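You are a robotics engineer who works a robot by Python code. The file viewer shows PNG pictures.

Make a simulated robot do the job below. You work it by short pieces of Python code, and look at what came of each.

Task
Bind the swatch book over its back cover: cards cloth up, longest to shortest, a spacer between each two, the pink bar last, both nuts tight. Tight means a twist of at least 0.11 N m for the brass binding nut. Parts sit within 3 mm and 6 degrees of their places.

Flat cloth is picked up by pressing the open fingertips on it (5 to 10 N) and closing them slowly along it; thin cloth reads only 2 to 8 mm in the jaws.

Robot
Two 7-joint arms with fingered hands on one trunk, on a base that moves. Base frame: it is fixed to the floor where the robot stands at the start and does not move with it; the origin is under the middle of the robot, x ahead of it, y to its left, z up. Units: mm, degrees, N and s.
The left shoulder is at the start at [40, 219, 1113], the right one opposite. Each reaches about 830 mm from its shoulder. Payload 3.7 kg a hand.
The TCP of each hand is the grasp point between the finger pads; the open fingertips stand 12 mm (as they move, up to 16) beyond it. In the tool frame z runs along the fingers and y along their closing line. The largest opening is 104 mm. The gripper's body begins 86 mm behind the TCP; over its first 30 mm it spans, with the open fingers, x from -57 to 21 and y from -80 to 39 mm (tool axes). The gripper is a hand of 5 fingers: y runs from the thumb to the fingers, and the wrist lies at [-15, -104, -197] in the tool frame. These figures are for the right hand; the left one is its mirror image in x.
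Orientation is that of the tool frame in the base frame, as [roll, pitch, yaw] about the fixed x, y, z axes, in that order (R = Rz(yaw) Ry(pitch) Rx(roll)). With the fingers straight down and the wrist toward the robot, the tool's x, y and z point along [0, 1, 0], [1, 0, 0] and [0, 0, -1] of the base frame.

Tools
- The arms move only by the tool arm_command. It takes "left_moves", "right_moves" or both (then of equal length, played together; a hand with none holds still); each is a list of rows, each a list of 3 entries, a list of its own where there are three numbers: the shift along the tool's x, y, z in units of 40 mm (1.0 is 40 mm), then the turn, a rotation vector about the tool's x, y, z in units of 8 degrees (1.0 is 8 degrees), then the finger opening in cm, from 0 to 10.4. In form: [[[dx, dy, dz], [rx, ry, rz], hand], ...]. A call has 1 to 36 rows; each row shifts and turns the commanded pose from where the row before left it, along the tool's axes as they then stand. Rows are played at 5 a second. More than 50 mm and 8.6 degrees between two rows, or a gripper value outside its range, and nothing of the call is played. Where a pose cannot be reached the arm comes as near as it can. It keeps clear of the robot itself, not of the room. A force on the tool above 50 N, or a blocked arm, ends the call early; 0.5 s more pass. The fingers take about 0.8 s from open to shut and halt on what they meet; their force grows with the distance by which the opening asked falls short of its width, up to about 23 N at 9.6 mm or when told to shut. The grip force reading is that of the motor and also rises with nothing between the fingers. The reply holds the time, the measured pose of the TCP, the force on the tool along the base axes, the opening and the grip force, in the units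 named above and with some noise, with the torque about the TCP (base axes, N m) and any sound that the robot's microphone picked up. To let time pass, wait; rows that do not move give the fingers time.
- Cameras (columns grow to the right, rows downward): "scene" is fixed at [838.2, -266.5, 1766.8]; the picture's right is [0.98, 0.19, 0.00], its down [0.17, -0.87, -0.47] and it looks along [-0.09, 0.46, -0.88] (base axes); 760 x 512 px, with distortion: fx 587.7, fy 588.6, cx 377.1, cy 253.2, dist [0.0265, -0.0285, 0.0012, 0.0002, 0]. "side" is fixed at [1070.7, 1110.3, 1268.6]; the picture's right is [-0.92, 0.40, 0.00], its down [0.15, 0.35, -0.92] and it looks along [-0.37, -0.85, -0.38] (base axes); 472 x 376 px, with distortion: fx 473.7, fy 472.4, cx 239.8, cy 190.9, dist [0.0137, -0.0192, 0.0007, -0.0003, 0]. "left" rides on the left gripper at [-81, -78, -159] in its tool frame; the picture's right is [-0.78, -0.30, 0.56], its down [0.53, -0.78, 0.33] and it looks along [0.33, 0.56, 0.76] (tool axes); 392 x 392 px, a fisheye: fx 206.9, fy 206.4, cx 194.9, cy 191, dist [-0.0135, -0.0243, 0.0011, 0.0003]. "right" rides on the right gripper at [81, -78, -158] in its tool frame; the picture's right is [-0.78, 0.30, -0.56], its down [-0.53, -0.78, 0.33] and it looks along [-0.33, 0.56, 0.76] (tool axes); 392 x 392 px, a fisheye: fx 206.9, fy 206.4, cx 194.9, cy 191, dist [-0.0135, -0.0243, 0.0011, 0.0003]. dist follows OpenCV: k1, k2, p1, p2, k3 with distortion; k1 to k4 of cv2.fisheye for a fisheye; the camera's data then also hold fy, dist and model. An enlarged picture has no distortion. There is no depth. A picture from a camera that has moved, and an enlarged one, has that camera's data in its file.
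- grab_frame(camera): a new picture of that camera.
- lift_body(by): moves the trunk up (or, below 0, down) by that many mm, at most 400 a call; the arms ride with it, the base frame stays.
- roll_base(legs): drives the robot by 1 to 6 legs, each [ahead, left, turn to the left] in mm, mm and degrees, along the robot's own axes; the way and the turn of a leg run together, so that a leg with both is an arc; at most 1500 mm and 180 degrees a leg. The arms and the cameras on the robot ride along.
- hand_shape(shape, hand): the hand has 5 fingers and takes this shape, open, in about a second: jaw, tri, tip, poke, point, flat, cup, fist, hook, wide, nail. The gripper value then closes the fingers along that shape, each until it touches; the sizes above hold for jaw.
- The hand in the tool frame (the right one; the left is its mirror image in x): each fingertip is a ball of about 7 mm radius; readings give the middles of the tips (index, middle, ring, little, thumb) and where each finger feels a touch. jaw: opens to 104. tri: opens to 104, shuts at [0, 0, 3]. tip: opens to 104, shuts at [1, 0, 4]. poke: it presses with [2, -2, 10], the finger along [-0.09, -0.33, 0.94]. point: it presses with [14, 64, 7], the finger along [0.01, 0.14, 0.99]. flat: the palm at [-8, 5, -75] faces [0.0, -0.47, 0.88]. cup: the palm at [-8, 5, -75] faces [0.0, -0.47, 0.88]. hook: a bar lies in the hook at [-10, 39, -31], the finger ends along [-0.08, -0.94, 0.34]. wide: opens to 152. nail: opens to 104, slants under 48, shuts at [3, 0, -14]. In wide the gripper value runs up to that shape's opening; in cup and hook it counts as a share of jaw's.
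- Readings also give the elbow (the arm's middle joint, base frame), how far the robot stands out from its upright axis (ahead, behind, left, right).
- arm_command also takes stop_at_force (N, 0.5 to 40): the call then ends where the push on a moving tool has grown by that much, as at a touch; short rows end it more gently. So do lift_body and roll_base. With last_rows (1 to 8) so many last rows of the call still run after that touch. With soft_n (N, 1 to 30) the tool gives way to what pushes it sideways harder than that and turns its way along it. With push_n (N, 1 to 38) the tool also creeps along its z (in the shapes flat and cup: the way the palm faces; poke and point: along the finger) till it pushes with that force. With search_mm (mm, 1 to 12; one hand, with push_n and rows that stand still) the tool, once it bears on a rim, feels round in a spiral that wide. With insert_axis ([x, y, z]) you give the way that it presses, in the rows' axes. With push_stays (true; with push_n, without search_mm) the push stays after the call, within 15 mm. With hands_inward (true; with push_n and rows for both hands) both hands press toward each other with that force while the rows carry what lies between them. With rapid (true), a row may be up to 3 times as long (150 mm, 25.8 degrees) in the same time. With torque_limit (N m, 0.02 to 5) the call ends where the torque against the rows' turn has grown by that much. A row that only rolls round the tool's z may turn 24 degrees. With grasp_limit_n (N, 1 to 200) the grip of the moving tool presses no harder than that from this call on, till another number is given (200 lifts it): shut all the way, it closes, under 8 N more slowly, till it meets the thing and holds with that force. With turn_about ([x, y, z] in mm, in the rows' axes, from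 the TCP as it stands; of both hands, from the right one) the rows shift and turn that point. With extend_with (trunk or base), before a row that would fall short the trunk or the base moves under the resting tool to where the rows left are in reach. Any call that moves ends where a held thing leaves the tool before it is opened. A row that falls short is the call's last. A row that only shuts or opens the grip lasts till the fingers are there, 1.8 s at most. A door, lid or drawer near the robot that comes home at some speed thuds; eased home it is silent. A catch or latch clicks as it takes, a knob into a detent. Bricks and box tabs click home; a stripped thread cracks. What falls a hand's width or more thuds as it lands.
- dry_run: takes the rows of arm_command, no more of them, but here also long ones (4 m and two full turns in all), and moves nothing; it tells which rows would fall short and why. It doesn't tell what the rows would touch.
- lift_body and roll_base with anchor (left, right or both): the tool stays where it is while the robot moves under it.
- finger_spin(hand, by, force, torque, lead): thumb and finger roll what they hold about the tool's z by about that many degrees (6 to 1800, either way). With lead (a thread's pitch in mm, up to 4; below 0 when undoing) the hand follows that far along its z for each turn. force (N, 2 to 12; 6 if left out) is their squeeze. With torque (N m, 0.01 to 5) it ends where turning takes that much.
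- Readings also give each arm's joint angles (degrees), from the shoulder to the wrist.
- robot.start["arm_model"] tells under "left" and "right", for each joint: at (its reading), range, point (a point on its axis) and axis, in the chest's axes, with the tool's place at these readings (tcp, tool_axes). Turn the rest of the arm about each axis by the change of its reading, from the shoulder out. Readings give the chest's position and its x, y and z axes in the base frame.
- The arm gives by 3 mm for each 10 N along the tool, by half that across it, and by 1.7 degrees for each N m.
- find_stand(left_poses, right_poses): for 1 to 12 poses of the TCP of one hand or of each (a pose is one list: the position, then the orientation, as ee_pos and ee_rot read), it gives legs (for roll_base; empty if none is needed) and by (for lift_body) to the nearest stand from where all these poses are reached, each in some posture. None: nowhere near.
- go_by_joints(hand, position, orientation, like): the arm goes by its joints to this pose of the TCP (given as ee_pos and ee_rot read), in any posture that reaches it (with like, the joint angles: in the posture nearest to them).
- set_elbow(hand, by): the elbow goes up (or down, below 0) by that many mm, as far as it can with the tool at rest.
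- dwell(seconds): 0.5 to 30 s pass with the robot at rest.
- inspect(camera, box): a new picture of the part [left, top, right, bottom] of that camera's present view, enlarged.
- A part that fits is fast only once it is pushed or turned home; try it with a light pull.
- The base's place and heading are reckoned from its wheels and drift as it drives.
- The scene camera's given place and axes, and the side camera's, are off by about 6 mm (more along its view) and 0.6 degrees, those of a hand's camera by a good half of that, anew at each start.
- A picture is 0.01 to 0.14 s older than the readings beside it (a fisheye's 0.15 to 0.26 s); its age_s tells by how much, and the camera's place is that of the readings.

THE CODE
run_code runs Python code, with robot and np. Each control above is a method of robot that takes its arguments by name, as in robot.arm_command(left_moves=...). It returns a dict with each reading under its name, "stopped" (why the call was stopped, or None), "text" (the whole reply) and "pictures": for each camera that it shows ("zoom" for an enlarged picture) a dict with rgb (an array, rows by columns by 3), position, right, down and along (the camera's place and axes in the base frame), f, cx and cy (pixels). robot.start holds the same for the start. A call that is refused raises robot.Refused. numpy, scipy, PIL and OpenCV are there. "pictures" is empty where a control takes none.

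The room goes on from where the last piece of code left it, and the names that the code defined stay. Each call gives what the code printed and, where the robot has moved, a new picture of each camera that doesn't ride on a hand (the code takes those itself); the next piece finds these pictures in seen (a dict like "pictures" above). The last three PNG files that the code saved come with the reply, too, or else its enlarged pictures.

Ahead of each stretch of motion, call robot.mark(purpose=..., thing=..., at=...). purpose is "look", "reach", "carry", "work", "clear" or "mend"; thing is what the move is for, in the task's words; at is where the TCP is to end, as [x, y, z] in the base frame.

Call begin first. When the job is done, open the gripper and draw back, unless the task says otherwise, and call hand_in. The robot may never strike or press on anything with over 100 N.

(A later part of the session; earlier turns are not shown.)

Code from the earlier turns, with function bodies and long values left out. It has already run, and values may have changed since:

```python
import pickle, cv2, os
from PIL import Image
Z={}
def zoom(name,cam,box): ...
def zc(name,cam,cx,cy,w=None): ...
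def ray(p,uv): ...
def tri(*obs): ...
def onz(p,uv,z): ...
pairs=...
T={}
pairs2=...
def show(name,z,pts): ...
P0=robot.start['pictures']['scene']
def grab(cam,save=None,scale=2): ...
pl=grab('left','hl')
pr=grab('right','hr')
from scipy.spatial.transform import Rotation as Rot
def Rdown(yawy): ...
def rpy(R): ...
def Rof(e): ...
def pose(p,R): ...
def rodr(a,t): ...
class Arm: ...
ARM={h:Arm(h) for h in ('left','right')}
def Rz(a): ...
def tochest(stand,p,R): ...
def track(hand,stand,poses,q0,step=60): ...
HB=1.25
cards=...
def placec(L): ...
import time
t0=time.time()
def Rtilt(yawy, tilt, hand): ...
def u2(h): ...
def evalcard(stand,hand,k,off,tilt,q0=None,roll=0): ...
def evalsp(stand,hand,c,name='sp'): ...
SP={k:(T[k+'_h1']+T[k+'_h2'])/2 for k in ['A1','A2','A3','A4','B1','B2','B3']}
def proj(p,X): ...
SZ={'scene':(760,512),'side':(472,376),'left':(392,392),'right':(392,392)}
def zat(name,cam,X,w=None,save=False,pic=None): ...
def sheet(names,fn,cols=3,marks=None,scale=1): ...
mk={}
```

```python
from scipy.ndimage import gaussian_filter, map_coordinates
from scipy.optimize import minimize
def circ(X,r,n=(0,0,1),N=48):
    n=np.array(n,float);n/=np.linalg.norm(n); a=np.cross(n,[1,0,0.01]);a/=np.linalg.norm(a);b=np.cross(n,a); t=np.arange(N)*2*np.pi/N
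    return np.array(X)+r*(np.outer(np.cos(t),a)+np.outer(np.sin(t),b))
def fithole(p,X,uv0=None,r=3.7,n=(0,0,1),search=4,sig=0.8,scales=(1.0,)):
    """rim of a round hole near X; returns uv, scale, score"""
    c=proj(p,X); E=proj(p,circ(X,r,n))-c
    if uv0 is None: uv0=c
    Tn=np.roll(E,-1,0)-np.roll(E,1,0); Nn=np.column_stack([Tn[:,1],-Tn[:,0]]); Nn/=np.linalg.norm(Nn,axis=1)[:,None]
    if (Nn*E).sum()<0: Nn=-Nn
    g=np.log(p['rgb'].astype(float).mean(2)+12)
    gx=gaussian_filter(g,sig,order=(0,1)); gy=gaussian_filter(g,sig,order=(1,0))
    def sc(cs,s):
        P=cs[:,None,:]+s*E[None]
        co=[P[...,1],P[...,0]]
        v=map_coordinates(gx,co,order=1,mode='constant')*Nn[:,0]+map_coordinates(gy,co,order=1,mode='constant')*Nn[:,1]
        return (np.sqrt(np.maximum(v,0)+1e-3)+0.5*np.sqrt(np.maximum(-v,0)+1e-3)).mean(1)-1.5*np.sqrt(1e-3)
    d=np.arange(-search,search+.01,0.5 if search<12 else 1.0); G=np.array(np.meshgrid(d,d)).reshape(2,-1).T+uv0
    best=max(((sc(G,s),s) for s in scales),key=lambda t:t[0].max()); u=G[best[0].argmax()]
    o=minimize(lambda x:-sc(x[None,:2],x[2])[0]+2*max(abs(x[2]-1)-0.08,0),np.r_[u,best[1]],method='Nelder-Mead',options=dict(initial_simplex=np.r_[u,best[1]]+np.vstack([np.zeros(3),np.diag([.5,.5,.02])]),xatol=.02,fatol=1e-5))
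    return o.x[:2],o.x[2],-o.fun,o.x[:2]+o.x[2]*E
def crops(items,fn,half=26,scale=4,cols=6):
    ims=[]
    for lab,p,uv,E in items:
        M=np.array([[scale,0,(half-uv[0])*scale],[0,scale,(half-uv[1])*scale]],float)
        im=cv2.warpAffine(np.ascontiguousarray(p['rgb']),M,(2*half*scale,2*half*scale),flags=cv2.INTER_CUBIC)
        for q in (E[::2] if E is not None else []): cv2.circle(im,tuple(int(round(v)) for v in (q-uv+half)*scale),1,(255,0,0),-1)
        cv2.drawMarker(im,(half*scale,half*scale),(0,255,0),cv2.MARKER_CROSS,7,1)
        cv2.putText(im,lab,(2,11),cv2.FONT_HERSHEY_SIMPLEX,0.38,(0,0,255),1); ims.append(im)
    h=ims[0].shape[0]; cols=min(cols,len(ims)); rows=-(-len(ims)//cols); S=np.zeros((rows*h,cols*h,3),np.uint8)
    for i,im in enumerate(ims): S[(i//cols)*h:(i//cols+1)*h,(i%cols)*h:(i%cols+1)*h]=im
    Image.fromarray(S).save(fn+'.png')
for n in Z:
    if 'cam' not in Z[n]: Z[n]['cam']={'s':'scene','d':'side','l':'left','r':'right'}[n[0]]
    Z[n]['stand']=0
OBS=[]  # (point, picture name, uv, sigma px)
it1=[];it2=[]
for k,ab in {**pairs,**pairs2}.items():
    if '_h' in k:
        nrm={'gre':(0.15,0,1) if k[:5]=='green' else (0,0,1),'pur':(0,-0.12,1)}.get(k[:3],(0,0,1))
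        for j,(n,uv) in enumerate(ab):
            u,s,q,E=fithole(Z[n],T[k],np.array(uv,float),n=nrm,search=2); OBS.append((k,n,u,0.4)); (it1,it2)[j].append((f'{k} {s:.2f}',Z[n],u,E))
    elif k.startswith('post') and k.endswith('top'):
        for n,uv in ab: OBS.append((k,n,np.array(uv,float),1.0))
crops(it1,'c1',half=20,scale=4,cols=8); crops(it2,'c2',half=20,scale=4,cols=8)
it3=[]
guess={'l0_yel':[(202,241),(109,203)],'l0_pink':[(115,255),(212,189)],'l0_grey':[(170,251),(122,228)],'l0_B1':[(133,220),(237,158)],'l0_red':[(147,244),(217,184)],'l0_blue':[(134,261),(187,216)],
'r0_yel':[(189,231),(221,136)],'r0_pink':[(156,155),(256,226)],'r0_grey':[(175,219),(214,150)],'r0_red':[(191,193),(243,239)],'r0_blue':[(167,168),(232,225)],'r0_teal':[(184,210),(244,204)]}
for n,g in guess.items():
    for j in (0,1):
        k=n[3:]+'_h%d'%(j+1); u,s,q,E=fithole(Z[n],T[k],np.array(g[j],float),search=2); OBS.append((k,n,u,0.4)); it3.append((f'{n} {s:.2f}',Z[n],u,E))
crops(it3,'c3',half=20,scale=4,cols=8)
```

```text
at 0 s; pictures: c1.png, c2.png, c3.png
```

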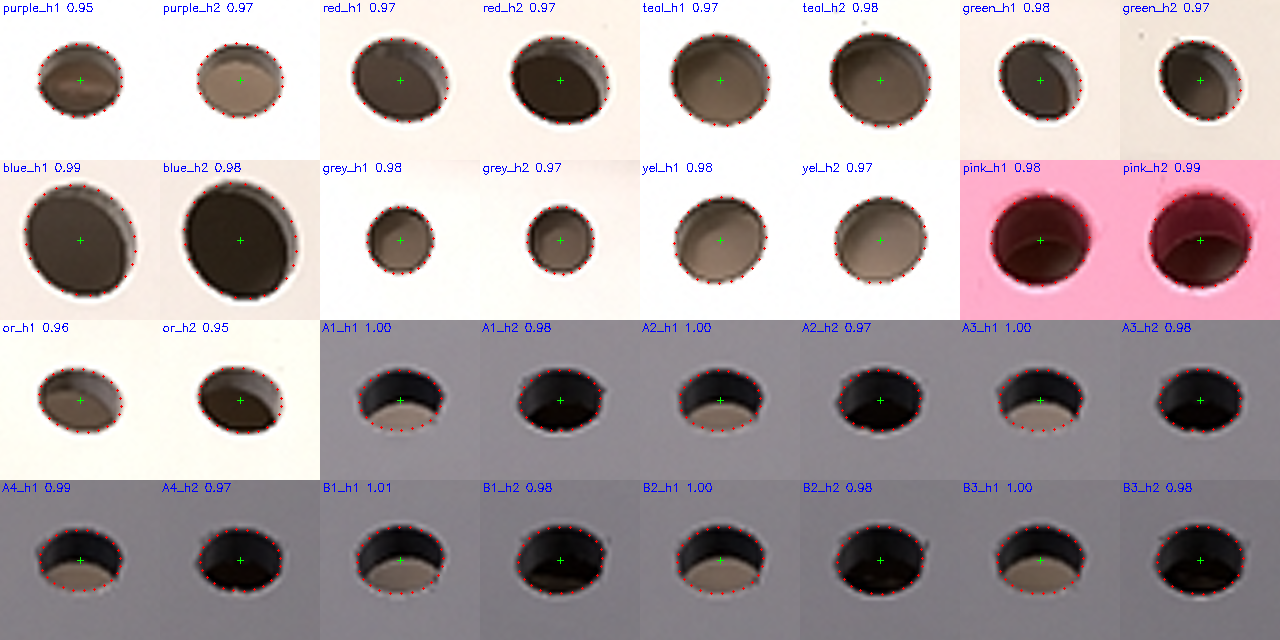

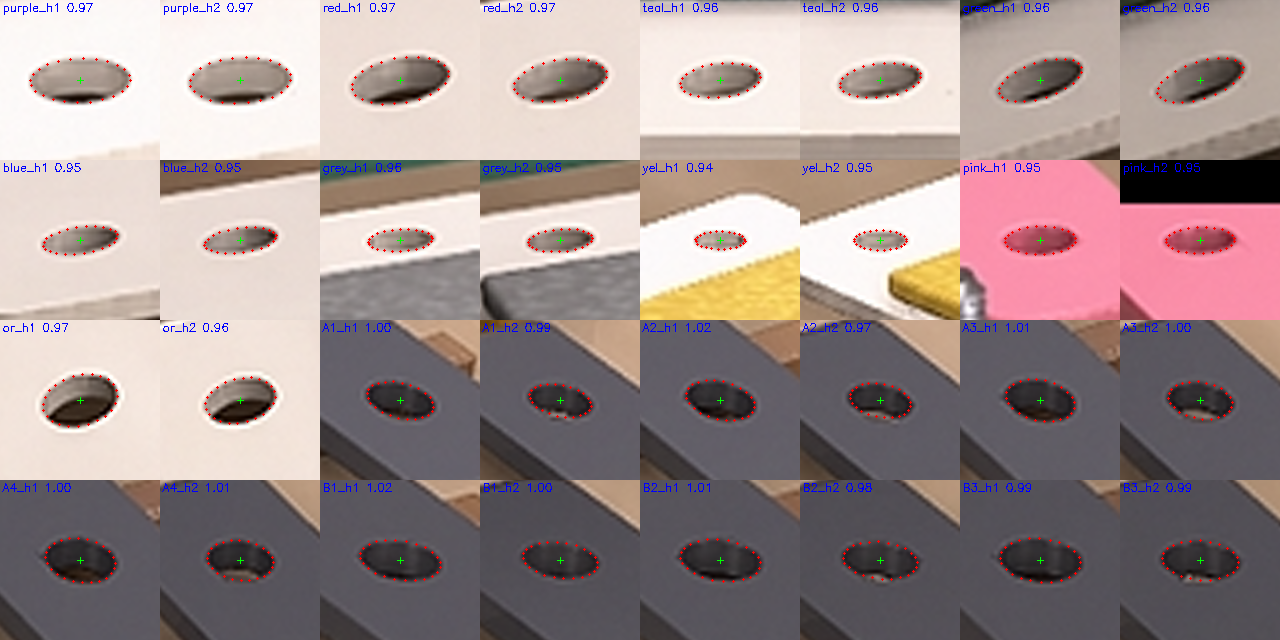

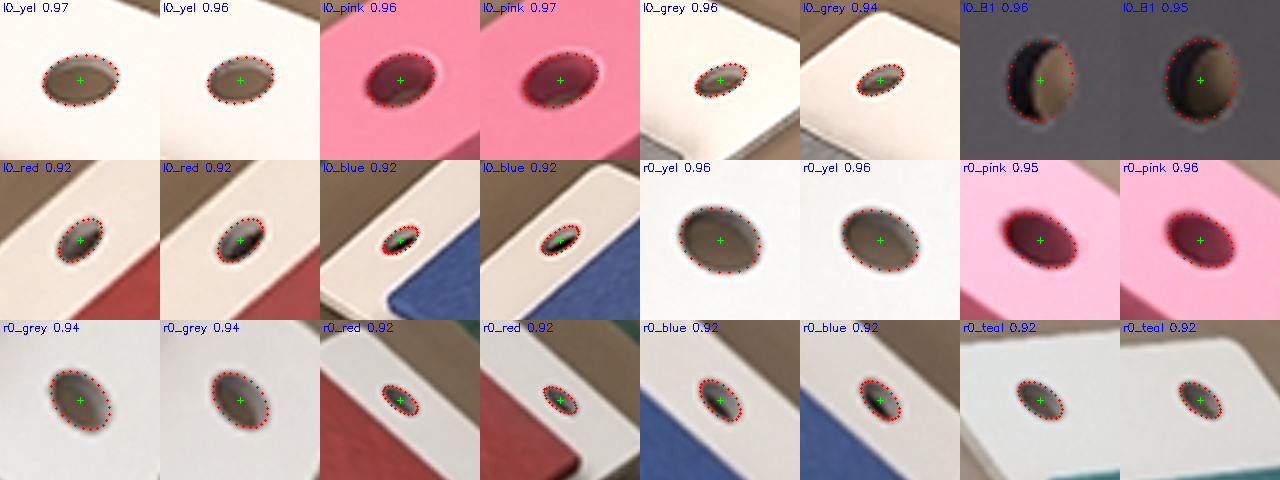

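```python
from scipy.sparse import lil_matrix
CAMS=['scene','side','left','right']
CAL={'cam':{c:np.zeros(6) for c in CAMS},'stand':{0:np.zeros(3)},'pose':{},'pt':{}}
PIV={0:np.zeros(3)}   # base position of each stand
def s2w(s,X,cal=None):
    d=(cal or CAL)['stand'][s]; R=rodr(np.array([0,0,1.]),np.radians(d[2])); return (np.array(X,float)-PIV[s])@R.T+PIV[s]+[d[0],d[1],0]
def w2s(s,X,cal=None):
    d=(cal or CAL)['stand'][s]; R=rodr(np.array([0,0,1.]),np.radians(d[2])); return (np.array(X,float)-PIV[s]-[d[0],d[1],0])@R+PIV[s]
def rv2m(v):
    t=np.linalg.norm(v); return np.eye(3) if t<1e-12 else rodr(v/t,np.radians(t))
def corr(p,cal=None):
    """picture with corrected pose, in the world frame (= stand 0)"""
    cal=cal or CAL; c=p['cam']; d=cal['cam'][c]
    if '_R' not in p:
        U,_,V=np.linalg.svd(np.column_stack([p['right'],p['down'],p['along']])); p['_R']=U@V
    R=p['_R']; o=np.array(p['position'],float)+R@d[:3]; R=R@rv2m(d[3:])
    if c in('left','right'):
        e=cal['pose'].get(p.get('pose'))
        if e is not None: o=o+e[:3]; R=rv2m(e[3:])@R
        s=p['stand']; o=s2w(s,o,cal); R=rodr(np.array([0,0,1.]),np.radians(cal['stand'][s][2]))@R
    q=dict(p); q.update(position=o,right=R[:,0],down=R[:,1],along=R[:,2]); return q
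HELD={}  # point name -> hand ; such points live in the tool frame; pictures carry p['ee'][hand]=(pos,R)
def ptw(k,p,cal):
    X=cal['pt'][k]
    if k in HELD:
        pos,R=p['ee'][HELD[k]]; return s2w(p['stand'],pos+R@X,cal)
    return X
LEVEL=[['teal_h1','teal_h2','grey_h1','grey_h2','yel_h1','yel_h2'],['red_h1','red_h2','blue_h1','blue_h2','or_h1','or_h2'],[k+'_h%d'%j for k in SP for j in (1,2)],['postL_top','postR_top'],['pink_h1','pink_h2']]
ZOBS=[]
def bundle(verbose=True,fixcam=False):
    pts=sorted({o[0] for o in OBS}); poses=sorted({Z[o[1]]['pose'] for o in OBS if Z[o[1]].get('pose') is not None and Z[o[1]]['cam'] in('left','right')})
    for k in pts:
        if k not in CAL['pt']: CAL['pt'][k]=np.array(T[k],float)
    for k in poses: CAL['pose'].setdefault(k,np.zeros(6))
    blocks=[('cam',c) for c in CAMS]+[('stand',s) for s in CAL['stand'] if s]+[('pose',k) for k in poses]+[('pt',k) for k in pts]
    idx={};n=0
    for b in blocks: m=len(CAL[b[0]][b[1]]); idx[b]=slice(n,n+m); n+=m
    x0=np.concatenate([CAL[a][b] for a,b in blocks])
    def unpack(x):
        cal={a:dict(CAL[a]) for a in CAL}
        for b in blocks: cal[b[0]][b[1]]=x[idx[b]]
        return cal
    terms=[]
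    for k,nm,uv,sg in OBS:
        p=Z[nm]; dep=[('cam',p['cam']),('pt',k),('stand',p['stand']),('pose',p.get('pose'))]
        terms.append((lambda cal,k=k,p=p,uv=uv,sg=sg:(proj(corr(p,cal),ptw(k,p,cal))-uv)/sg,dep,('obs',k,nm,sg)))
    for c in CAMS:
        sg=np.array([4,4,7,.4,.4,.4]) if c in('scene','side') else np.array([2,2,3.5,.25,.25,.25])*1.2
        terms.append((lambda cal,c=c,sg=sg:cal['cam'][c]/sg,[('cam',c)],None))
    for s in CAL['stand']:
        if s: terms.append((lambda cal,s=s:cal['stand'][s]/[10,10,1.5],[('stand',s)],None))
    for k in poses: terms.append((lambda cal,k=k:cal['pose'][k]/[.25,.25,.25,.05,.05,.05],[('pose',k)],None))
    for k in pts:
        k2=k[:-1]+'2' if k.endswith('_h1') else ('postR_top' if k=='postL_top' else None)
        if k2 in pts: terms.append((lambda cal,k=k,k2=k2:np.array([(np.linalg.norm(cal['pt'][k]-cal['pt'][k2])-48)/.15]),[('pt',k),('pt',k2)],None))
    for g in LEVEL:
        g=[k for k in g if k in pts]
        for k in g[1:]: terms.append((lambda cal,k=k,k0=g[0]:np.array([(cal['pt'][k][2]-cal['pt'][k0][2])/.15]),[('pt',k),('pt',g[0])],None))
    for k,z,sg in ZOBS: terms.append((lambda cal,k=k,z=z,sg=sg:np.array([(cal['pt'][k][2]-z)/sg]),[('pt',k)],None))
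    x=x0.copy()
    for it in range(5):
        cal=unpack(x); rs=[];Js=[]
        for f,dep,tag in terms:
            r=f(cal); J=np.zeros((len(r),n))
            for b in dep:
                if b not in idx: continue
                for i in range(idx[b].start,idx[b].stop):
                    x[i]+=1e-4; J[:,i]=(f(cal)-r)/1e-4; x[i]-=1e-4
            w=1/np.sqrt(1+(r@r)/9) if (tag and it>=2) else 1
            rs.append(r*w);Js.append(J*w)
        r=np.concatenate(rs);J=np.vstack(Js); H=J.T@J+1e-9*np.eye(n); x=x-np.linalg.solve(H,J.T@r)
    cal=unpack(x)
    for a in CAL: CAL[a]={k:np.array(v) for k,v in cal[a].items()}
    C=np.linalg.inv(H); sd=np.sqrt(np.diag(C))
    if verbose:
        for b in blocks:
            if b[0] in('cam','stand'): print(b,np.round(x[idx[b]],2).tolist(),'+-',np.round(sd[idx[b]],2).tolist())
        res={}
        for f,dep,tag in terms:
            if tag:
                e=f(cal)*tag[3]; res.setdefault(Z[tag[2]]['cam'],[]).append(e)
                if np.linalg.norm(e)>4*tag[3]: print('  big',tag,e)
        print({c:round(float(np.sqrt(np.mean(np.square(v)))),2) for c,v in res.items()})
    return {b:sd[idx[b]] for b in blocks}
for n in Z:
    if Z[n]['cam'] in('left','right'): Z[n]['pose']=Z[n]['cam'][0]+'0'
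t0=time.time(); sd=bundle(); print(time.time()-t0)
W=CAL['pt']
for k in sorted(W): print(k,W[k],sd[('pt',k)])
```

```text
('cam', 'scene') [1.06, -5.46, 3.64, 0.09, -0.06, 0.12] +- [2.19, 1.83, 2.04, 0.03, 0.08, 0.11]
('cam', 'side') [-1.94, -1.3, -2.56, 0.01, 0.11, 0.38] +- [2.76, 2.06, 1.99, 0.02, 0.12, 0.06]
('cam', 'left') [-1.64, -1.6, 0.34, -0.08, 0.01, -0.09] +- [1.67, 1.56, 2.04, 0.09, 0.08, 0.11]
('cam', 'right') [-0.35, 3.94, 3.79, 0.11, 0.05, -0.17] +- [1.71, 1.6, 2.09, 0.1, 0.08, 0.11]
{'scene': 0.07, 'side': 0.09, 'left': 0.1, 'right': 0.1}
0.5813548564910889
A1_h1 [569.5 647.9 823.7] [1.9 1.7 2. ]
A1_h2 [570.4 599.9 823.7] [1.9 1.7 2. ]
A2_h1 [624.5 648.9 823.7] [1.9 1.7 2. ]
A2_h2 [625.5 601.  823.7] [1.9 1.7 2. ]
A3_h1 [679.5 650.  823.7] [1.9 1.7 2. ]
A3_h2 [680.5 602.1 823.7] [1.9 1.7 2. ]
A4_h1 [734.5 651.1 823.7] [1.9 1.8 2. ]
A4_h2 [735.5 603.1 823.7] [1.9 1.8 2. ]
B1_h1 [572.  517.9 823.6] [1.8 1.7 2. ]
B1_h2 [572.9 469.9 823.6] [1.8 1.7 2. ]
B2_h1 [627.  519.  823.6] [1.8 1.7 2. ]
B2_h2 [627.9 471.  823.7] [1.8 1.7 2. ]
B3_h1 [682.  520.  823.6] [1.8 1.7 2. ]
B3_h2 [682.9 472.  823.7] [1.8 1.7 2. ]
blue_h1 [1017.3  -10.7  822.6] [1.9 1.9 2. ]
blue_h2 [1018.3  -58.7  822.6] [1.9 1.9 2. ]
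green_h1 [999.2 175.6 824.1] [1.8 1.9 2. ]
green_h2 [1046.7  176.5  817. ] [1.8 2.  2. ]
grey_h1 [776.8 -71.  814.7] [1.9 1.7 2. ]
grey_h2 [824.8 -70.4 814.7] [1.9 1.8 2. ]
or_h1 [1005.5  601.3  822.6] [1.9 2.  2. ]
or_h2 [1006.5  553.3  822.6] [1.9 2.  2. ]
pink_h1 [699.3 140.2 819.6] [1.7 1.6 2. ]
pink_h2 [700.2  92.2 819.6] [1.7 1.6 2. ]
postL_top [765.5 341.8 889. ] [1.7 1.7 2. ]
postR_top [766.4 293.8 889. ] [1.7 1.7 2. ]
purple_h1 [742.8 479.7 822.6] [1.8 1.7 2. ]
purple_h2 [790.6 475.  822. ] [1.8 1.7 2. ]
red_h1 [1011.4  295.3  822.6] [1.8 1.9 2. ]
red_h2 [1012.4  247.3  822.6] [1.8 1.9 2. ]
teal_h1 [901.6 167.6 814.6] [1.8 1.8 2. ]
teal_h2 [945.7 148.6 814.6] [1.8 1.8 2. ]
yel_h1 [590.8  62.2 814.7] [1.7 1.6 2. ]
yel_h2 [636.6  76.6 814.6] [1.7 1.6 2. ]
at 0 s; pictures: none, as the robot has not moved
```

```python
def postview(names,fn,half=22,scale=7):
    it=[]
    for n in names:
        p=corr(Z[n])
        for k in ('postL_top','postR_top'):
            X=W[k]; E=np.vstack([proj(p,circ(X,2.0,N=32)),proj(p,circ(X-[0,0,2],3,N=32)),proj(p,circ(X-[0,0,14],3,N=32))])
            it.append((n+k[4],p,proj(p,X-[0,0,4]),E))
    crops(it,fn,half=half,scale=scale,cols=4)
zat('l0_posts','left',(766,318,880),w=40); zat('r0_posts','right',(766,318,880),w=40)
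for n in ('l0_posts','r0_posts'): Z[n]['stand']=0; Z[n]['pose']=n[:2]
postview(['s_posts','d_posts','l0_posts','r0_posts'],'pv')
def cardpose(k,L):
    a,b=W[k+'_h1'],W[k+'_h2']; return (a+b)/2,a,b
need=[pose((800,26,818),Rdown(1)),pose((898,576,828),Rtilt(91,8,'right')),pose((916,-37,828),Rtilt(91,8,'right')),pose((670,316,830),Rdown(91))]
print(robot.find_stand(right_poses=need)['text'])
print(robot.find_stand(right_poses=[pose((970,573,828),Rdown(91))])['text'])
print(robot.find_stand(right_poses=[pose((1010,400,828),Rdown(91))])['text'])
```

```text
legs: [[225.0, 75.0, 0.0], [0.0, 0.0, 90.0]]
by: -100.0
legs: None
by: None
legs: None
by: None
at 0 s; pictures: scene, side, pv.png
```

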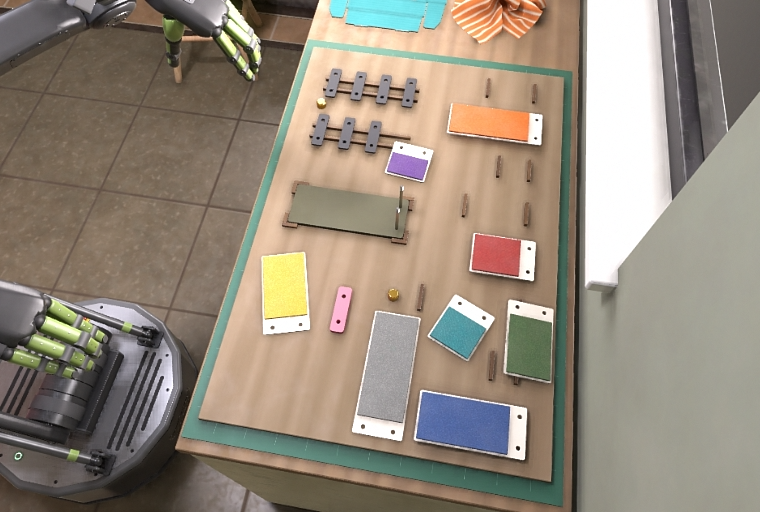

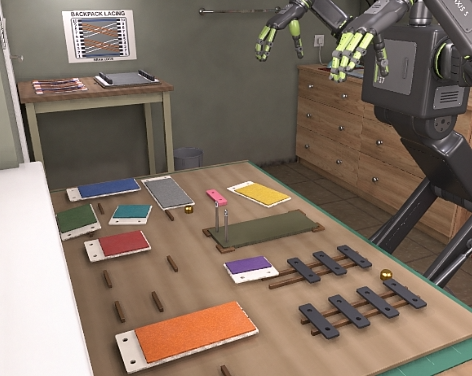

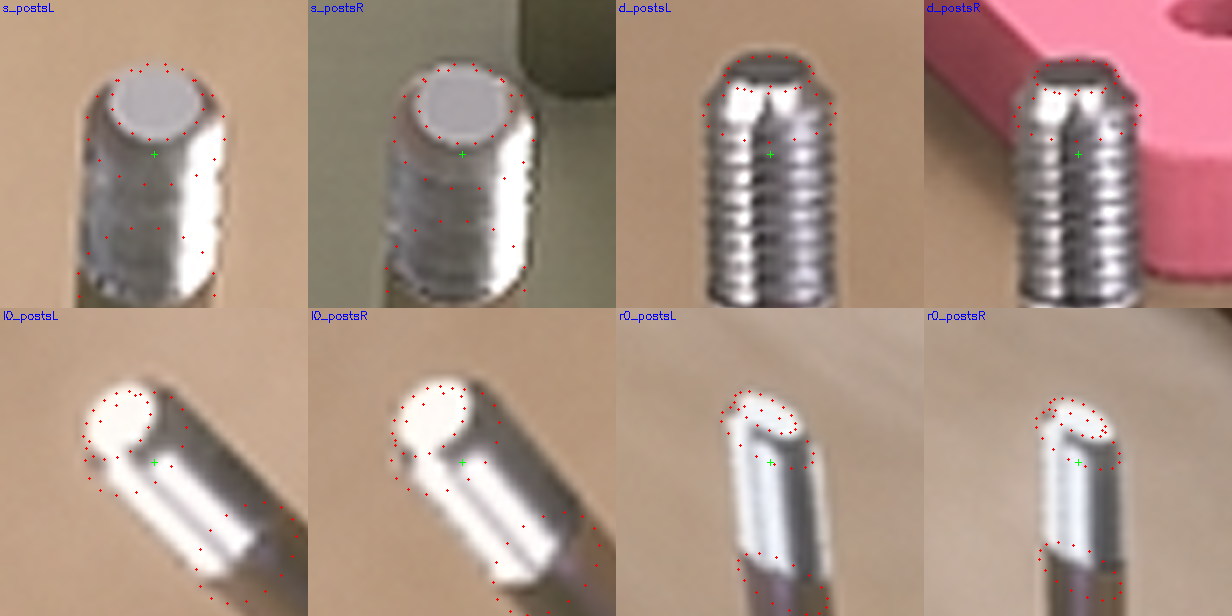

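```python
for n,uvs in (('s_posts',None),):
    pass
# refined post-top observations
OBS=[o for o in OBS if not o[0].startswith('post')]
for n,dv in (('s_posts',((0.1,-0.1),(0.05,-0.1))),('d_posts',((0,-0.6),(-0.1,-0.3))),('l0_posts',((-0.1,-0.7),(-0.1,-0.6)))):
    for k,d in zip(('postL_top','postR_top'),dv):
        OBS.append((k,n,proj(corr(Z[n]),W[k])+d,0.5))
sd=bundle(False); W=CAL['pt']; print(W['postL_top'],W['postR_top'])
ns=[]
for i,X in enumerate([(505,0,400),(500,250,400),(500,500,400)]):
    zat(f'rf{i}','right',X,w=90); ns.append(f'rf{i}')
for i,X in enumerate([(505,0,400),(500,250,400),(500,500,400)]):
    zat(f'lf{i}','left',X,w=90); ns.append(f'lf{i}')
mk={n:[proj(Z[n],(500,y,0)) for y in range(-200,900,100)] for n in ns}
sheet(ns,'front',marks=mk)
```

```text
[765.5 341.7 889.2] [766.5 293.7 889.1]
at 0 s; pictures: front.png
```

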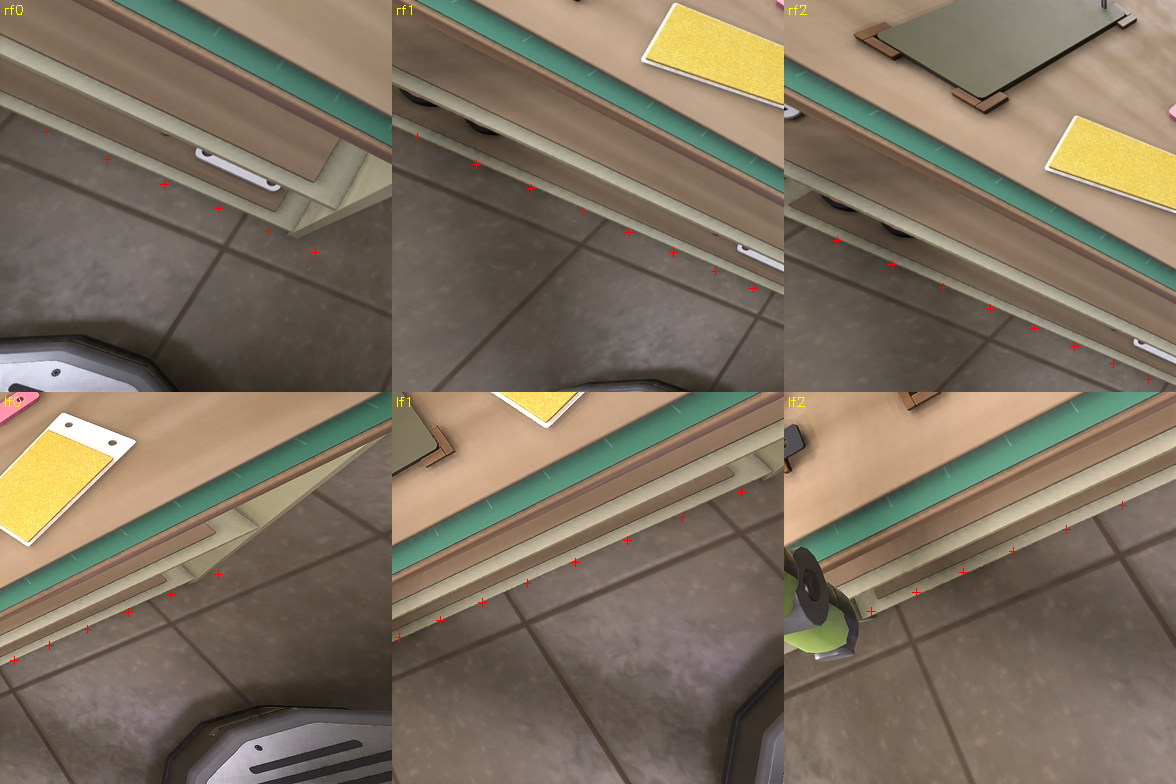

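```python
PM=(W['postL_top']+W['postR_top'])/2; d=W['postL_top']-W['postR_top']; HB=np.degrees(np.arctan2(d[1],d[0]))-90; print(PM,HB)
LEN=dict(grey=210,orange=191,blue=172,yellow=153,green=134,red=115,teal=96,purple=77)
KEY=dict(grey='grey',orange='or',blue='blue',yellow='yel',green='green',red='red',teal='teal',purple='purple')
def cardinfo(k):
    a,b=W[KEY[k]+'_h1'],W[KEY[k]+'_h2']; d=a-b; h=np.degrees(np.arctan2(d[1],d[0]))-90
    if abs((h-cards[k][1]+180)%360-180)>90: h+=180
    h=(h+180)%360-180
    return (a+b)/2,h
for k in LEN:
    m,h=cardinfo(k); cards[k]=(m[:2]-(LEN[k]/2-13)*u2(h),h,LEN[k]); print(k,m,round(h,2),cards[k][0])
def placec(L): return PM[:2]+(13-L/2)*u2(HB)
SP={k:(W[k+'_h1']+W[k+'_h2'])/2 for k in SP}
def route(stand,hand,seq,q0):
    o=track(hand,stand,[(p,R) for _,p,R in seq],q0,step=70)
    for (n,_,_),x in zip(seq,o): print('  ',n,round(x[1]),round(x[2]),x[0].round(),x[3].round())
    return o[-1][0]
def cardseq(k,hand,off,tilt):
    side=1 if hand=='right' else -1; c,h,L=cards[k]; c=c-off*u2(h); pc=placec(L)-off*u2(HB); Ra=Rtilt(h+90*side,tilt,hand); Rb=Rtilt(HB+90*side,tilt,hand)
    return [(k+' up',[*c,910],Ra),(k+' pick',[*c,825],Ra),(k+' over',[*pc,910],Rb),(k+' set',[*pc,835],Rb)]
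def spseq(k,yaw):
    R=Rdown(HB+yaw); c=SP[k][:2]
    return [(k+' up',[*c,910],R),(k+' pick',[*c,825],R),(k+' over',[*PM[:2],910],R),(k+' set',[*PM[:2],835],R)]
for yaw in (0,90):
    st=(208,275,46,1111); print(st,yaw)
    route(st,'right',cardseq('grey','right',4,3)+spseq('A1',yaw)+cardseq('orange','right',30,8)+spseq('B1',yaw)+cardseq('blue','right',30,8)+spseq('A2',yaw),ARM['right'].at)
```

```text
[766.  317.7 889.2] 1.1310067230526073
grey [800.9 -70.8 814.6] -89.26 [799.7  21.2]
orange [1006.   577.3  822.6] 1.14 [923.6 575.6]
blue [1017.8  -34.7  822.6] 1.1 [944.9 -36.1]
yellow [613.7  69.3 814.6] -72.53 [594.7 129.9]
green [1023.   176.   820.5] 91.19 [1024.1  122. ]
red [1011.9  271.3  822.6] 1.13 [967.4 270.4]
teal [923.6 158.  814.6] 66.78 [909.8 125.9]
purple [766.7 477.3 822.2] 84.36 [764.2 451.9]
(208, 275, 46, 1111) 0
   grey up 0 5 [ 79. 127. -86. 123.  63. -58.  50.] [ 464. -158. 1144.]
   grey pick 0 0 [  72.  122. -100.  120.   46.  -44.   67.] [ 494. -149. 1154.]
   grey over 0 0 [ 46.  96. -49. 131.  95. -48. -12.] [ 617.  -75. 1135.]
   grey set 0 0 [ 38.  93. -57. 129.  83. -37. -10.] [ 627.  -65. 1118.]
   A1 up 0 0 [  98.    7. -101.   89.   68. -102.  125.] [ 624.  364. 1153.]
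   A1 pick 0 0 [  91.    5. -108.   87.   63.  -96.  129.] [ 619.  373. 1110.]
   A1 over 0 0 [ 95.  76. -97. 127.  53. -92.  96.] [ 677.    8. 1118.]
   A1 set 0 0 [ 78.  75. -93. 125.  42. -86. 101.] [ 679.   13. 1088.]
   orange up 0 0 [ 82.  31. -68.  41.  90. -63. -44.] [ 694.  248. 1080.]
   orange pick 0 0 [ 73.  28. -62.  36.  87. -57. -50.] [ 683.  256. 1036.]
   orange over 0 0 [ 54.  97. -58. 138.  85. -47.  -3.] [ 612.  -80. 1134.]
   orange set 0 0 [ 45.  94. -66. 135.  67. -37.   2.] [ 624.  -69. 1120.]
   B1 up 0 8 [ 106.   23. -107.  121.   74. -102.  140.] [ 672.  281. 1188.]
   B1 pick 0 0 [  95.   22. -113.  118.   62.  -99.  144.] [ 674.  297. 1130.]
   B1 over 0 0 [ 96.  76. -98. 127.  53. -92.  96.] [ 677.    8. 1119.]
   B1 set 0 0 [ 78.  75. -94. 125.  42. -85. 101.] [ 679.   13. 1089.]
   blue up 0 0 [  89.   94.  -91.   39.  129.  -89. -104.] [ 618.  -75. 1111.]
   blue pick 0 0 [  68.   90. -100.   34.  155.  -79. -117.] [ 634.  -58. 1100.]
   blue over 0 0 [ 71.  96. -74. 136.  85. -50.  -6.] [ 613.  -80. 1121.]
   blue set 0 0 [ 59.  93. -79. 134.  70. -37.  -1.] [ 623.  -69. 1114.]
   A2 up 0 0 [  95.   12.  -98.   85.   63. -101.  116.] [ 644.  343. 1139.]
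   A2 pick 0 0 [  88.   10. -104.   83.   58.  -94.  121.] [ 639.  350. 1096.]
   A2 over 0 0 [ 95.  76. -96. 127.  53. -92.  96.] [ 677.    8. 1117.]
   A2 set 0 0 [ 77.  75. -93. 125.  42. -86. 101.] [ 679.   13. 1088.]
(208, 275, 46, 1111) 90
   grey up 0 5 [ 79. 127. -86. 123.  63. -58.  50.] [ 464. -158. 1144.]
   grey pick 0 0 [  72.  122. -100.  120.   46.  -44.   67.] [ 494. -149. 1154.]
   grey over 0 0 [ 46.  96. -49. 131.  95. -48. -12.] [ 617.  -75. 1135.]
   grey set 0 0 [ 38.  93. -57. 129.  83. -37. -10.] [ 627.  -65. 1118.]
   A1 up 0 0 [ 70.  28. -65. 101.  62. -73.  22.] [ 680.  254. 1022.]
   A1 pick 0 0 [ 63.  29. -71.  99.  55. -63.  21.] [671. 241. 987.]
   A1 over 0 0 [ 56.  87. -56. 107. 106. -58. -30.] [ 644.  -45. 1102.]
   A1 set 0 0 [ 47.  85. -60. 105. 104. -47. -35.] [ 647.  -40. 1088.]
   orange up 0 0 [ 79.  30. -57.  41.  81. -67. -44.] [ 690.  253. 1066.]
   orange pick 0 0 [ 71.  27. -54.  36.  80. -59. -50.] [ 679.  259. 1027.]
   orange over 0 0 [ 46.  98. -50. 138.  85. -46.  -3.] [ 612.  -79. 1141.]
   orange set 0 0 [ 38.  94. -59. 135.  67. -36.   2.] [ 624.  -68. 1122.]
   B1 up 0 0 [ 61.  49. -56. 127.  65. -76.  25.] [ 695.  132. 1013.]
   B1 pick 0 0 [ 52.  51. -64. 124.  54. -64.  23.] [683. 114. 986.]
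   B1 over 0 0 [ 53.  87. -52. 107. 106. -58. -30.] [ 644.  -45. 1100.]
   B1 set 0 0 [ 44.  85. -56. 105. 104. -47. -35.] [ 646.  -41. 1087.]
   blue up 0 0 [  76.   95.  -80.   39.  132.  -88. -104.] [ 619.  -74. 1116.]
   blue pick 0 0 [  62.   90.  -93.   34.  155.  -79. -117.] [ 634.  -58. 1100.]
   blue over 0 0 [ 70.  96. -72. 136.  86. -50.  -6.] [ 613.  -80. 1122.]
   blue set 0 0 [ 58.  93. -78. 134.  70. -37.  -1.] [ 623.  -69. 1115.]
   A2 up 0 0 [ 75.  32. -70.  94.  70. -66.  14.] [ 692.  238. 1048.]
   A2 pick 0 0 [ 67.  32. -73.  91.  63. -58.  12.] [ 682.  230. 1006.]
   A2 over 0 0 [ 58.  87. -58. 107. 106. -58. -30.] [ 644.  -45. 1102.]
   A2 set 0 0 [ 49.  85. -62. 105. 104. -47. -35.] [ 647.  -40. 1089.]
at 0 s; pictures: none, as the robot has not moved
```

```python
from scipy.spatial.transform import Slerp
S={'r':robot.start,'stand':0,'n':0}
def upd(r):
    if 'right_ee_pos' in r: S['r']=r
    return r
def ee(hand,r=None):
    r=r or S['r']; return np.array(r[hand+'_ee_pos'],float),Rof(r[hand+'_ee_rot'])
def brief(r,hand):
    print(f"t={r['clock']} stopped={r['stopped']} pos={r[hand+'_ee_pos']} rot={r[hand+'_ee_rot']} F={r[hand+'_force']} T={r[hand+'_ft_torque']} w={r[hand+'_grip_width']} ff={r[hand+'_finger_force']}")
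    std=('clock','left_','right_','trunk','robot x','stands','chest')
    for l in r['text'].split('\n'):
        if not l.startswith(std) or (l.startswith(hand) and not any(t in l for t in('ee_pos','ee_rot','_force:','ft_torque','grip_width','_shape'))): print('   ',l)
def arc_to(x,y,h):
    x0,y0,h0=S['r']['robot x, y, heading']; D=(Rz(-h0)@[x-x0,y-y0,0])[:2]; th=np.radians(h-h0)
    V=np.eye(2) if abs(th)<1e-4 else np.array([[np.sin(th),-(1-np.cos(th))],[1-np.cos(th),np.sin(th)]])/th
    a=np.linalg.solve(V,D); return [float(a[0]),float(a[1]),float(h-h0)]
leg=arc_to(208,270,46); print(leg)
robot.mark(purpose='reach',thing='grey card (longest)',at=[800,25,817])
r=upd(robot.roll_base(legs=[leg])); print(r['text'])
r=upd(robot.hand_shape(shape='tri',hand='right')); brief(r,'right')
```

```text
[304.8679381862458, 168.73172116567855, 46.2]
clock: 3.0
left_ee_pos: [286.5, 841.6, 1125.3]
left_ee_rot: [-179.8, 0.1, 137.5]
left_force: [0.4, 0.6, 0.1]
left_ft_torque: [-0.01, 0.0, 0.02]
left_grip_width: 103.5
left_finger_force: 0.1
left_shape: jaw
left_fingertips: [[-5.8, 57.7, 2.8], [10.2, 58.9, 3.9], [28.4, 60.7, -0.3], [43.0, 56.9, -18.6], [0.4, -59.5, 2.0]]
left_joint angles: [82.1, 56.5, -34.3, 102.6, 69.9, -109.4, 31.1]
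left_elbow: [8.9, 755.7, 1102.7]
right_ee_pos: [562.5, 507.3, 1112.3]
right_ee_rot: [-179.8, 0.1, 137.4]
right_force: [-0.6, -0.1, -0.5]
right_ft_torque: [0.0, 0.03, 0.0]
right_grip_width: 103.7
right_finger_force: 0.0
right_shape: jaw
right_fingertips: [[5.3, 57.8, 3.1], [-11.2, 58.4, 4.0], [-28.1, 58.6, 0.2], [-43.0, 56.5, -18.1], [0.0, -58.8, 1.9]]
right_joint angles: [140.4, 35.4, -106.5, 117.1, 96.0, -77.5, 79.5]
right_elbow: [643.3, 160.0, 1315.5]
trunk travel left (down, up): [-350.0, 121.0]
robot x, y, heading: [212.3, 260.6, 47.3]
stands out: [551.0, 373.0, 557.0, 454.0]
chest position: [211.3, 266.4, 1112.4]
chest axes: [[0.6777, 0.7354, -0.002], [-0.7354, 0.6777, -0.0015], [0.0003, 0.0025, 1.0]]
t=3.9 stopped=None pos=[563.2, 506.7, 1113.4] rot=[-179.9, 0.1, 137.4] F=[-0.3, -0.4, -0.5] T=[0.0, 0.0, 0.0] w=102.1 ff=0.1
    right_fingertips: [[8.7, 57.8, 3.1], [-8.8, 59.0, 3.5], [-26.0, -6.6, -51.7], [-36.1, -9.1, -54.9], [0.0, -58.8, 1.9]]
    right_joint angles: [140.5, 35.4, -106.4, 117.2, 96.0, -77.6, 79.5]
    right_elbow: [643.3, 160.0, 1315.5]
at 4 s; pictures: scene, side
```

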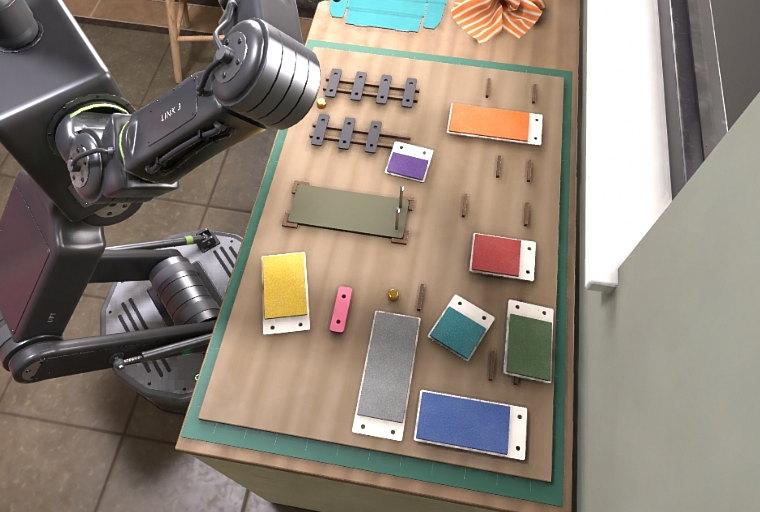

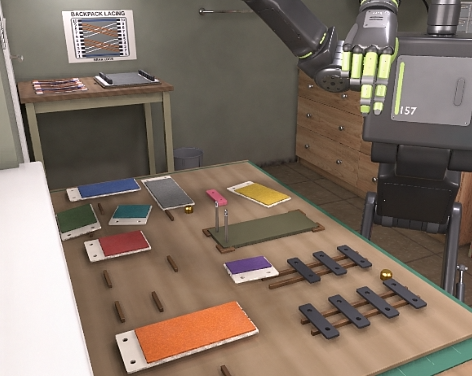

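```python
def newstand():
    s=max(CAL['stand'])+1; x,y,h=S['r']['robot x, y, heading']; PIV[s]=np.array([x,y,0.]); prev=S['stand']
    d=s2w(prev,PIV[s])-PIV[s]; CAL['stand'][s]=np.array([d[0],d[1],CAL['stand'][prev][2]]); S['stand']=s
def grabc(cam):
    r=robot.grab_frame(camera=cam); p=r['pictures'][cam]; p['cam']=cam; p['stand']=S['stand']; p['pose']=f"{cam[0]}{S['stand']}_{S['n']}"; return p
def zw(name,cam,X,w=None,full=None):
    """enlarged picture about world point X"""
    full=full or grabc(cam); u,v=proj(corr(full),X); Wd,H=SZ[cam]; w=w or (Wd/6 if cam in('scene','side') else 60); h=w*H/Wd
    u=np.clip(u,w/2,Wd-w/2); v=np.clip(v,h/2,H-h/2)
    r=robot.inspect(camera=cam, box=[int(round(u-w/2)),int(round(v-h/2)),int(round(u+w/2)),int(round(v+h/2))])
    p=r['pictures']['zoom']; p.update(cam=cam,stand=S['stand'],pose=full['pose'],ee={h:ee(h) for h in('left','right')}); Z[name]=p; return p
def scoremap(p,X,G,r=3.6,n=(0,0,1),sig=1.2):
    c=proj(p,X); E=proj(p,circ(X,r,n,N=24))-c
    Tn=np.roll(E,-1,0)-np.roll(E,1,0); Nn=np.column_stack([Tn[:,1],-Tn[:,0]]); Nn/=np.linalg.norm(Nn,axis=1)[:,None]
    if (Nn*E).sum()<0: Nn=-Nn
    g=np.log(p['rgb'].astype(float).mean(2)+12); gx=gaussian_filter(g,sig,order=(0,1)); gy=gaussian_filter(g,sig,order=(1,0))
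    P=(G+c)[:,None,:]+E[None]; co=[P[...,1],P[...,0]]
    v=map_coordinates(gx,co,order=1,mode='constant')*Nn[:,0]+map_coordinates(gy,co,order=1,mode='constant')*Nn[:,1]
    return (np.sqrt(np.maximum(v,0)+1e-3)+0.5*np.sqrt(np.maximum(-v,0)+1e-3)).mean(1)-1.5*np.sqrt(1e-3)
def findpair(p,X1,X2,mm=10,n=(0,0,1),loc=1.2):
    ppm=p['f']/((np.array(X1)-p['position'])@p['along']); s=mm*ppm; d=np.arange(-s,s+.1,max(1,ppm*0.35)); G=np.array(np.meshgrid(d,d)).reshape(2,-1).T
    sg=max(1.2,0.45*ppm); m=scoremap(p,X1,G,n=n,sig=sg)+scoremap(p,X2,G,n=n,sig=sg); o=G[m.argmax()]
    return [fithole(p,X,proj(p,X)+o,r=3.62,n=n,search=max(2,loc*ppm),sig=max(.8,.15*ppm)) for X in (X1,X2)]
def observe(cam,keys,mm=10,w=None,fn='obs'):
    full=grabc(cam); it=[]; new=[]; pc=corr(full)
    for k in keys:
        X1,X2=W[k+'_h1'],W[k+'_h2']; uv=proj(pc,[X1,X2])
        if np.linalg.norm(uv-[195,191],axis=1).max()>200 or uv.min()<8 or uv.max()>384: print(k,'out of view'); continue
        ww=w or max(44,np.abs(uv[0]-uv[1]).max()*(1.3+mm/24))
        nm=f"{full['pose']}_{k}"; p=corr(zw(nm,cam,(X1+X2)/2,w=ww,full=full))
        nrm={'green':(0.15,0,1),'purple':(0,-0.12,1)}.get(k,(0,0,1))
        for j,(u,s,q,E) in enumerate(findpair(p,X1,X2,mm,n=nrm)):
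            ppm=p['f']/((X1-p['position'])@p['along'])
            new.append((f'{k}_h{j+1}',nm,u,max(.4,.1*ppm))); it.append((f'{len(new)-1} {k} {s:.2f} q{q:.2f}',p,u,E))
    if it: crops(it,fn,half=32,scale=3,cols=6)
    return new
newstand()
p=grabc('right'); Image.fromarray(p['rgb']).resize((784,784),Image.LANCZOS).save('hr.png')
new=observe('right',['A2','A4','B1','B3','purple','or','red'],mm=14)
```

```text
at 4 s; pictures: hr.png, obs.png
```

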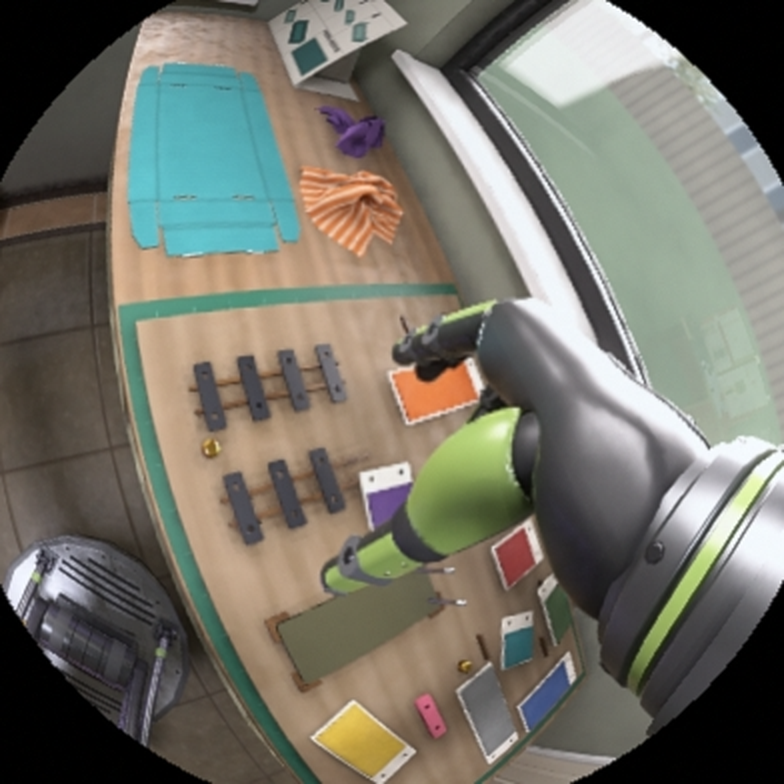

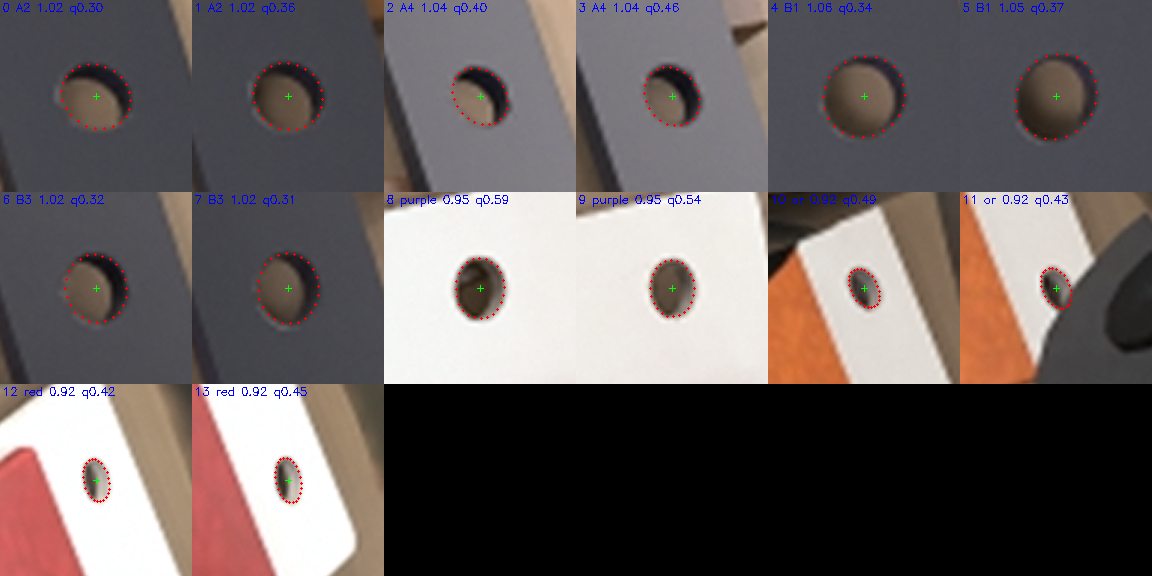

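```python
OBS+=[(a,b,c,1.0 if a[0] in 'AB' else d) for i,(a,b,c,d) in enumerate(new) if i not in (3,7,11)]
new=observe('right',['yel','pink','teal'],mm=14)
OBS+=new
sd=bundle(); W=CAL['pt']; print(W['postL_top'],sd[('pt','postL_top')])
r=robot.inspect(camera='right',box=[125,0,210,60]); Image.fromarray(r['pictures']['zoom']['rgb']).save('sheetdoc.png')
```

```text
yel out of view
('cam', 'scene') [1.35, -5.32, 3.56, 0.09, -0.08, 0.12] +- [2.14, 1.79, 2.01, 0.03, 0.07, 0.11]
('cam', 'side') [-2.05, -1.33, -2.31, 0.01, 0.11, 0.37] +- [2.74, 2.03, 1.95, 0.02, 0.12, 0.05]
('cam', 'left') [-1.51, -1.63, 0.4, -0.08, 0.02, -0.1] +- [1.65, 1.53, 2.02, 0.09, 0.08, 0.11]
('cam', 'right') [-0.37, 3.8, 3.57, 0.09, 0.14, -0.21] +- [1.68, 1.58, 2.05, 0.08, 0.07, 0.1]
('stand', 1) [-0.04, 5.02, -1.25] +- [1.83, 1.59, 0.08]
{'scene': 0.06, 'side': 0.09, 'left': 0.09, 'right': 0.14}
[765.5 341.5 889.1] [1.7 1.7 2. ]
at 4 s; pictures: obs.png, sheetdoc.png
```

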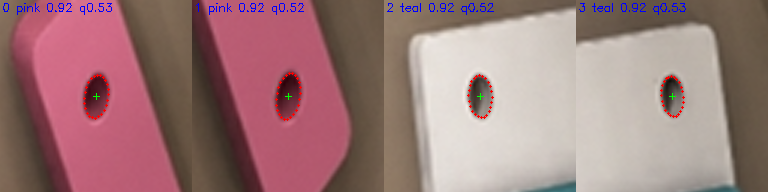

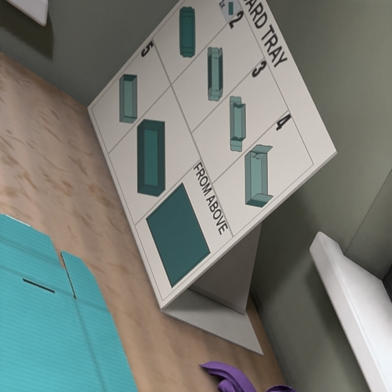

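```python
CMD={}; OPEN={'left':10.4,'right':10.4}
def cur(hand): return CMD.get(hand) or ee(hand)
def W2S(p,R):
    s=S['stand']; return w2s(s,p),Rz(-CAL['stand'][s][2])@R
def eew(hand,r=None):
    p,R=ee(hand,r); s=S['stand']; return s2w(s,p),Rz(CAL['stand'][s][2])@R
def rows_from(start,poses,opens):
    p0,R0=start; rows=[]
    for (p,R),o in zip(poses,opens):
        rows.append([(R0.T@(p-p0)/40).tolist(),(Rot.from_matrix(R0.T@R).as_rotvec(degrees=True)/8).tolist(),float(o)]); p0,R0=p,R
    return rows
def plan(hand,wps,blend=30,acc=9,wmax=7.0):
    """wps: (world pos, world R, opening cm or None, top speed mm/row on the leg to it). Rounded corners, eased ends."""
    p0,R0=cur(hand); P=[p0];Rs=[R0];O=[OPEN[hand]];V=[]
    for p,R,o,v in wps:
        a,b=W2S(np.array(p,float),R); P.append(a);Rs.append(b);O.append(O[-1] if o is None else o);V.append(v)
    P=np.array(P); n=len(V)
    ang=[np.degrees(np.linalg.norm(Rot.from_matrix(Rs[i].T@Rs[i+1]).as_rotvec())) for i in range(n)]
    Ls=[max(np.linalg.norm(P[i+1]-P[i]),ang[i]*V[i]/wmax,1e-3) for i in range(n)]; cs=np.r_[0,np.cumsum(Ls)]
    def lin(s): return np.array([np.interp(s,cs,P[:,j]) for j in range(3)])
    bl=[0]+[min(blend,Ls[i]/2,Ls[i+1]/2) for i in range(n-1)]+[0]
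    def pos(s):
        for i in range(1,n):
            if abs(s-cs[i])<bl[i]:
                t=(s-cs[i]+bl[i])/(2*bl[i]); return (1-t)**2*lin(cs[i]-bl[i])+2*t*(1-t)*P[i]+t*t*lin(cs[i]+bl[i])
        return lin(s)
    g=np.linspace(0,cs[-1],600); ds=g[1]; v=np.array([V[min(np.searchsorted(cs,s,'right')-1,n-1)] for s in g],float)
    v[0]=min(v[0],3); v[-1]=min(v[-1],2.5)
    for i in range(1,len(g)): v[i]=min(v[i],np.sqrt(v[i-1]**2+2*acc*ds))
    for i in range(len(g)-2,-1,-1): v[i]=min(v[i],np.sqrt(v[i+1]**2+2*acc*ds))
    t=np.r_[0,np.cumsum(ds/((v[1:]+v[:-1])/2))]; N=max(1,int(np.ceil(t[-1]))); ss=np.interp(np.arange(1,N+1)*t[-1]/N,t,g); ss[-1]=cs[-1]
    sl=Slerp(cs,Rot.from_matrix(np.array(Rs)))
    poses=[(pos(s),sl(min(s,cs[-1])).as_matrix()) for s in ss]
    return rows_from((p0,R0),poses,np.interp(ss,cs,O)),poses
def play(hand,rows,end=None,quiet=False,**kw):
    for i in range(0,len(rows),36):
        r=upd(robot.arm_command(**{hand+'_moves':rows[i:i+36]},**kw)); S['n']+=1
        if r['stopped']: break
    OPEN[hand]=rows[-1][2]
    if end is not None and not r['stopped'] and np.linalg.norm(ee(hand)[0]-end[0])<3: CMD[hand]=end
    else: CMD.pop(hand,None)
    if not quiet:
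        brief(r,hand); print('    world',eew(hand)[0], 'miss',None if end is None else (ee(hand)[0]-end[0],np.round(Rot.from_matrix(ee(hand)[1]@end[1].T).as_rotvec(degrees=True),2).tolist()))
    return r
def dry(hand,rows):
    t=robot.dry_run(**{hand+'_moves':rows[:36]})['text']; print('dry',len(rows),t); return t
def go(hand,wps,blend=30,check=True,**kw):
    rows,poses=plan(hand,wps,blend)
    return play(hand,rows,poses[-1],**kw)
BZ=811.6
c,h,L=cards['grey']; gp=c-4*u2(h); Rg=Rdown(h+90)
rows,poses=plan('right',[([*gp,900],Rg,9.4,40),([*gp,850],Rg,9.4,20)],blend=50)
dry('right',rows)
```

```text
dry 21 every row is in reach
right fingertips at the last pose, as now bent (base frame): [[861.0, 43.0, 847.0], [862.0, 25.0, 846.0], [797.0, 7.0, 901.0], [794.0, -5.0, 905.0], [744.0, 30.0, 848.0]]
at 4 s; pictures: scene, side
```

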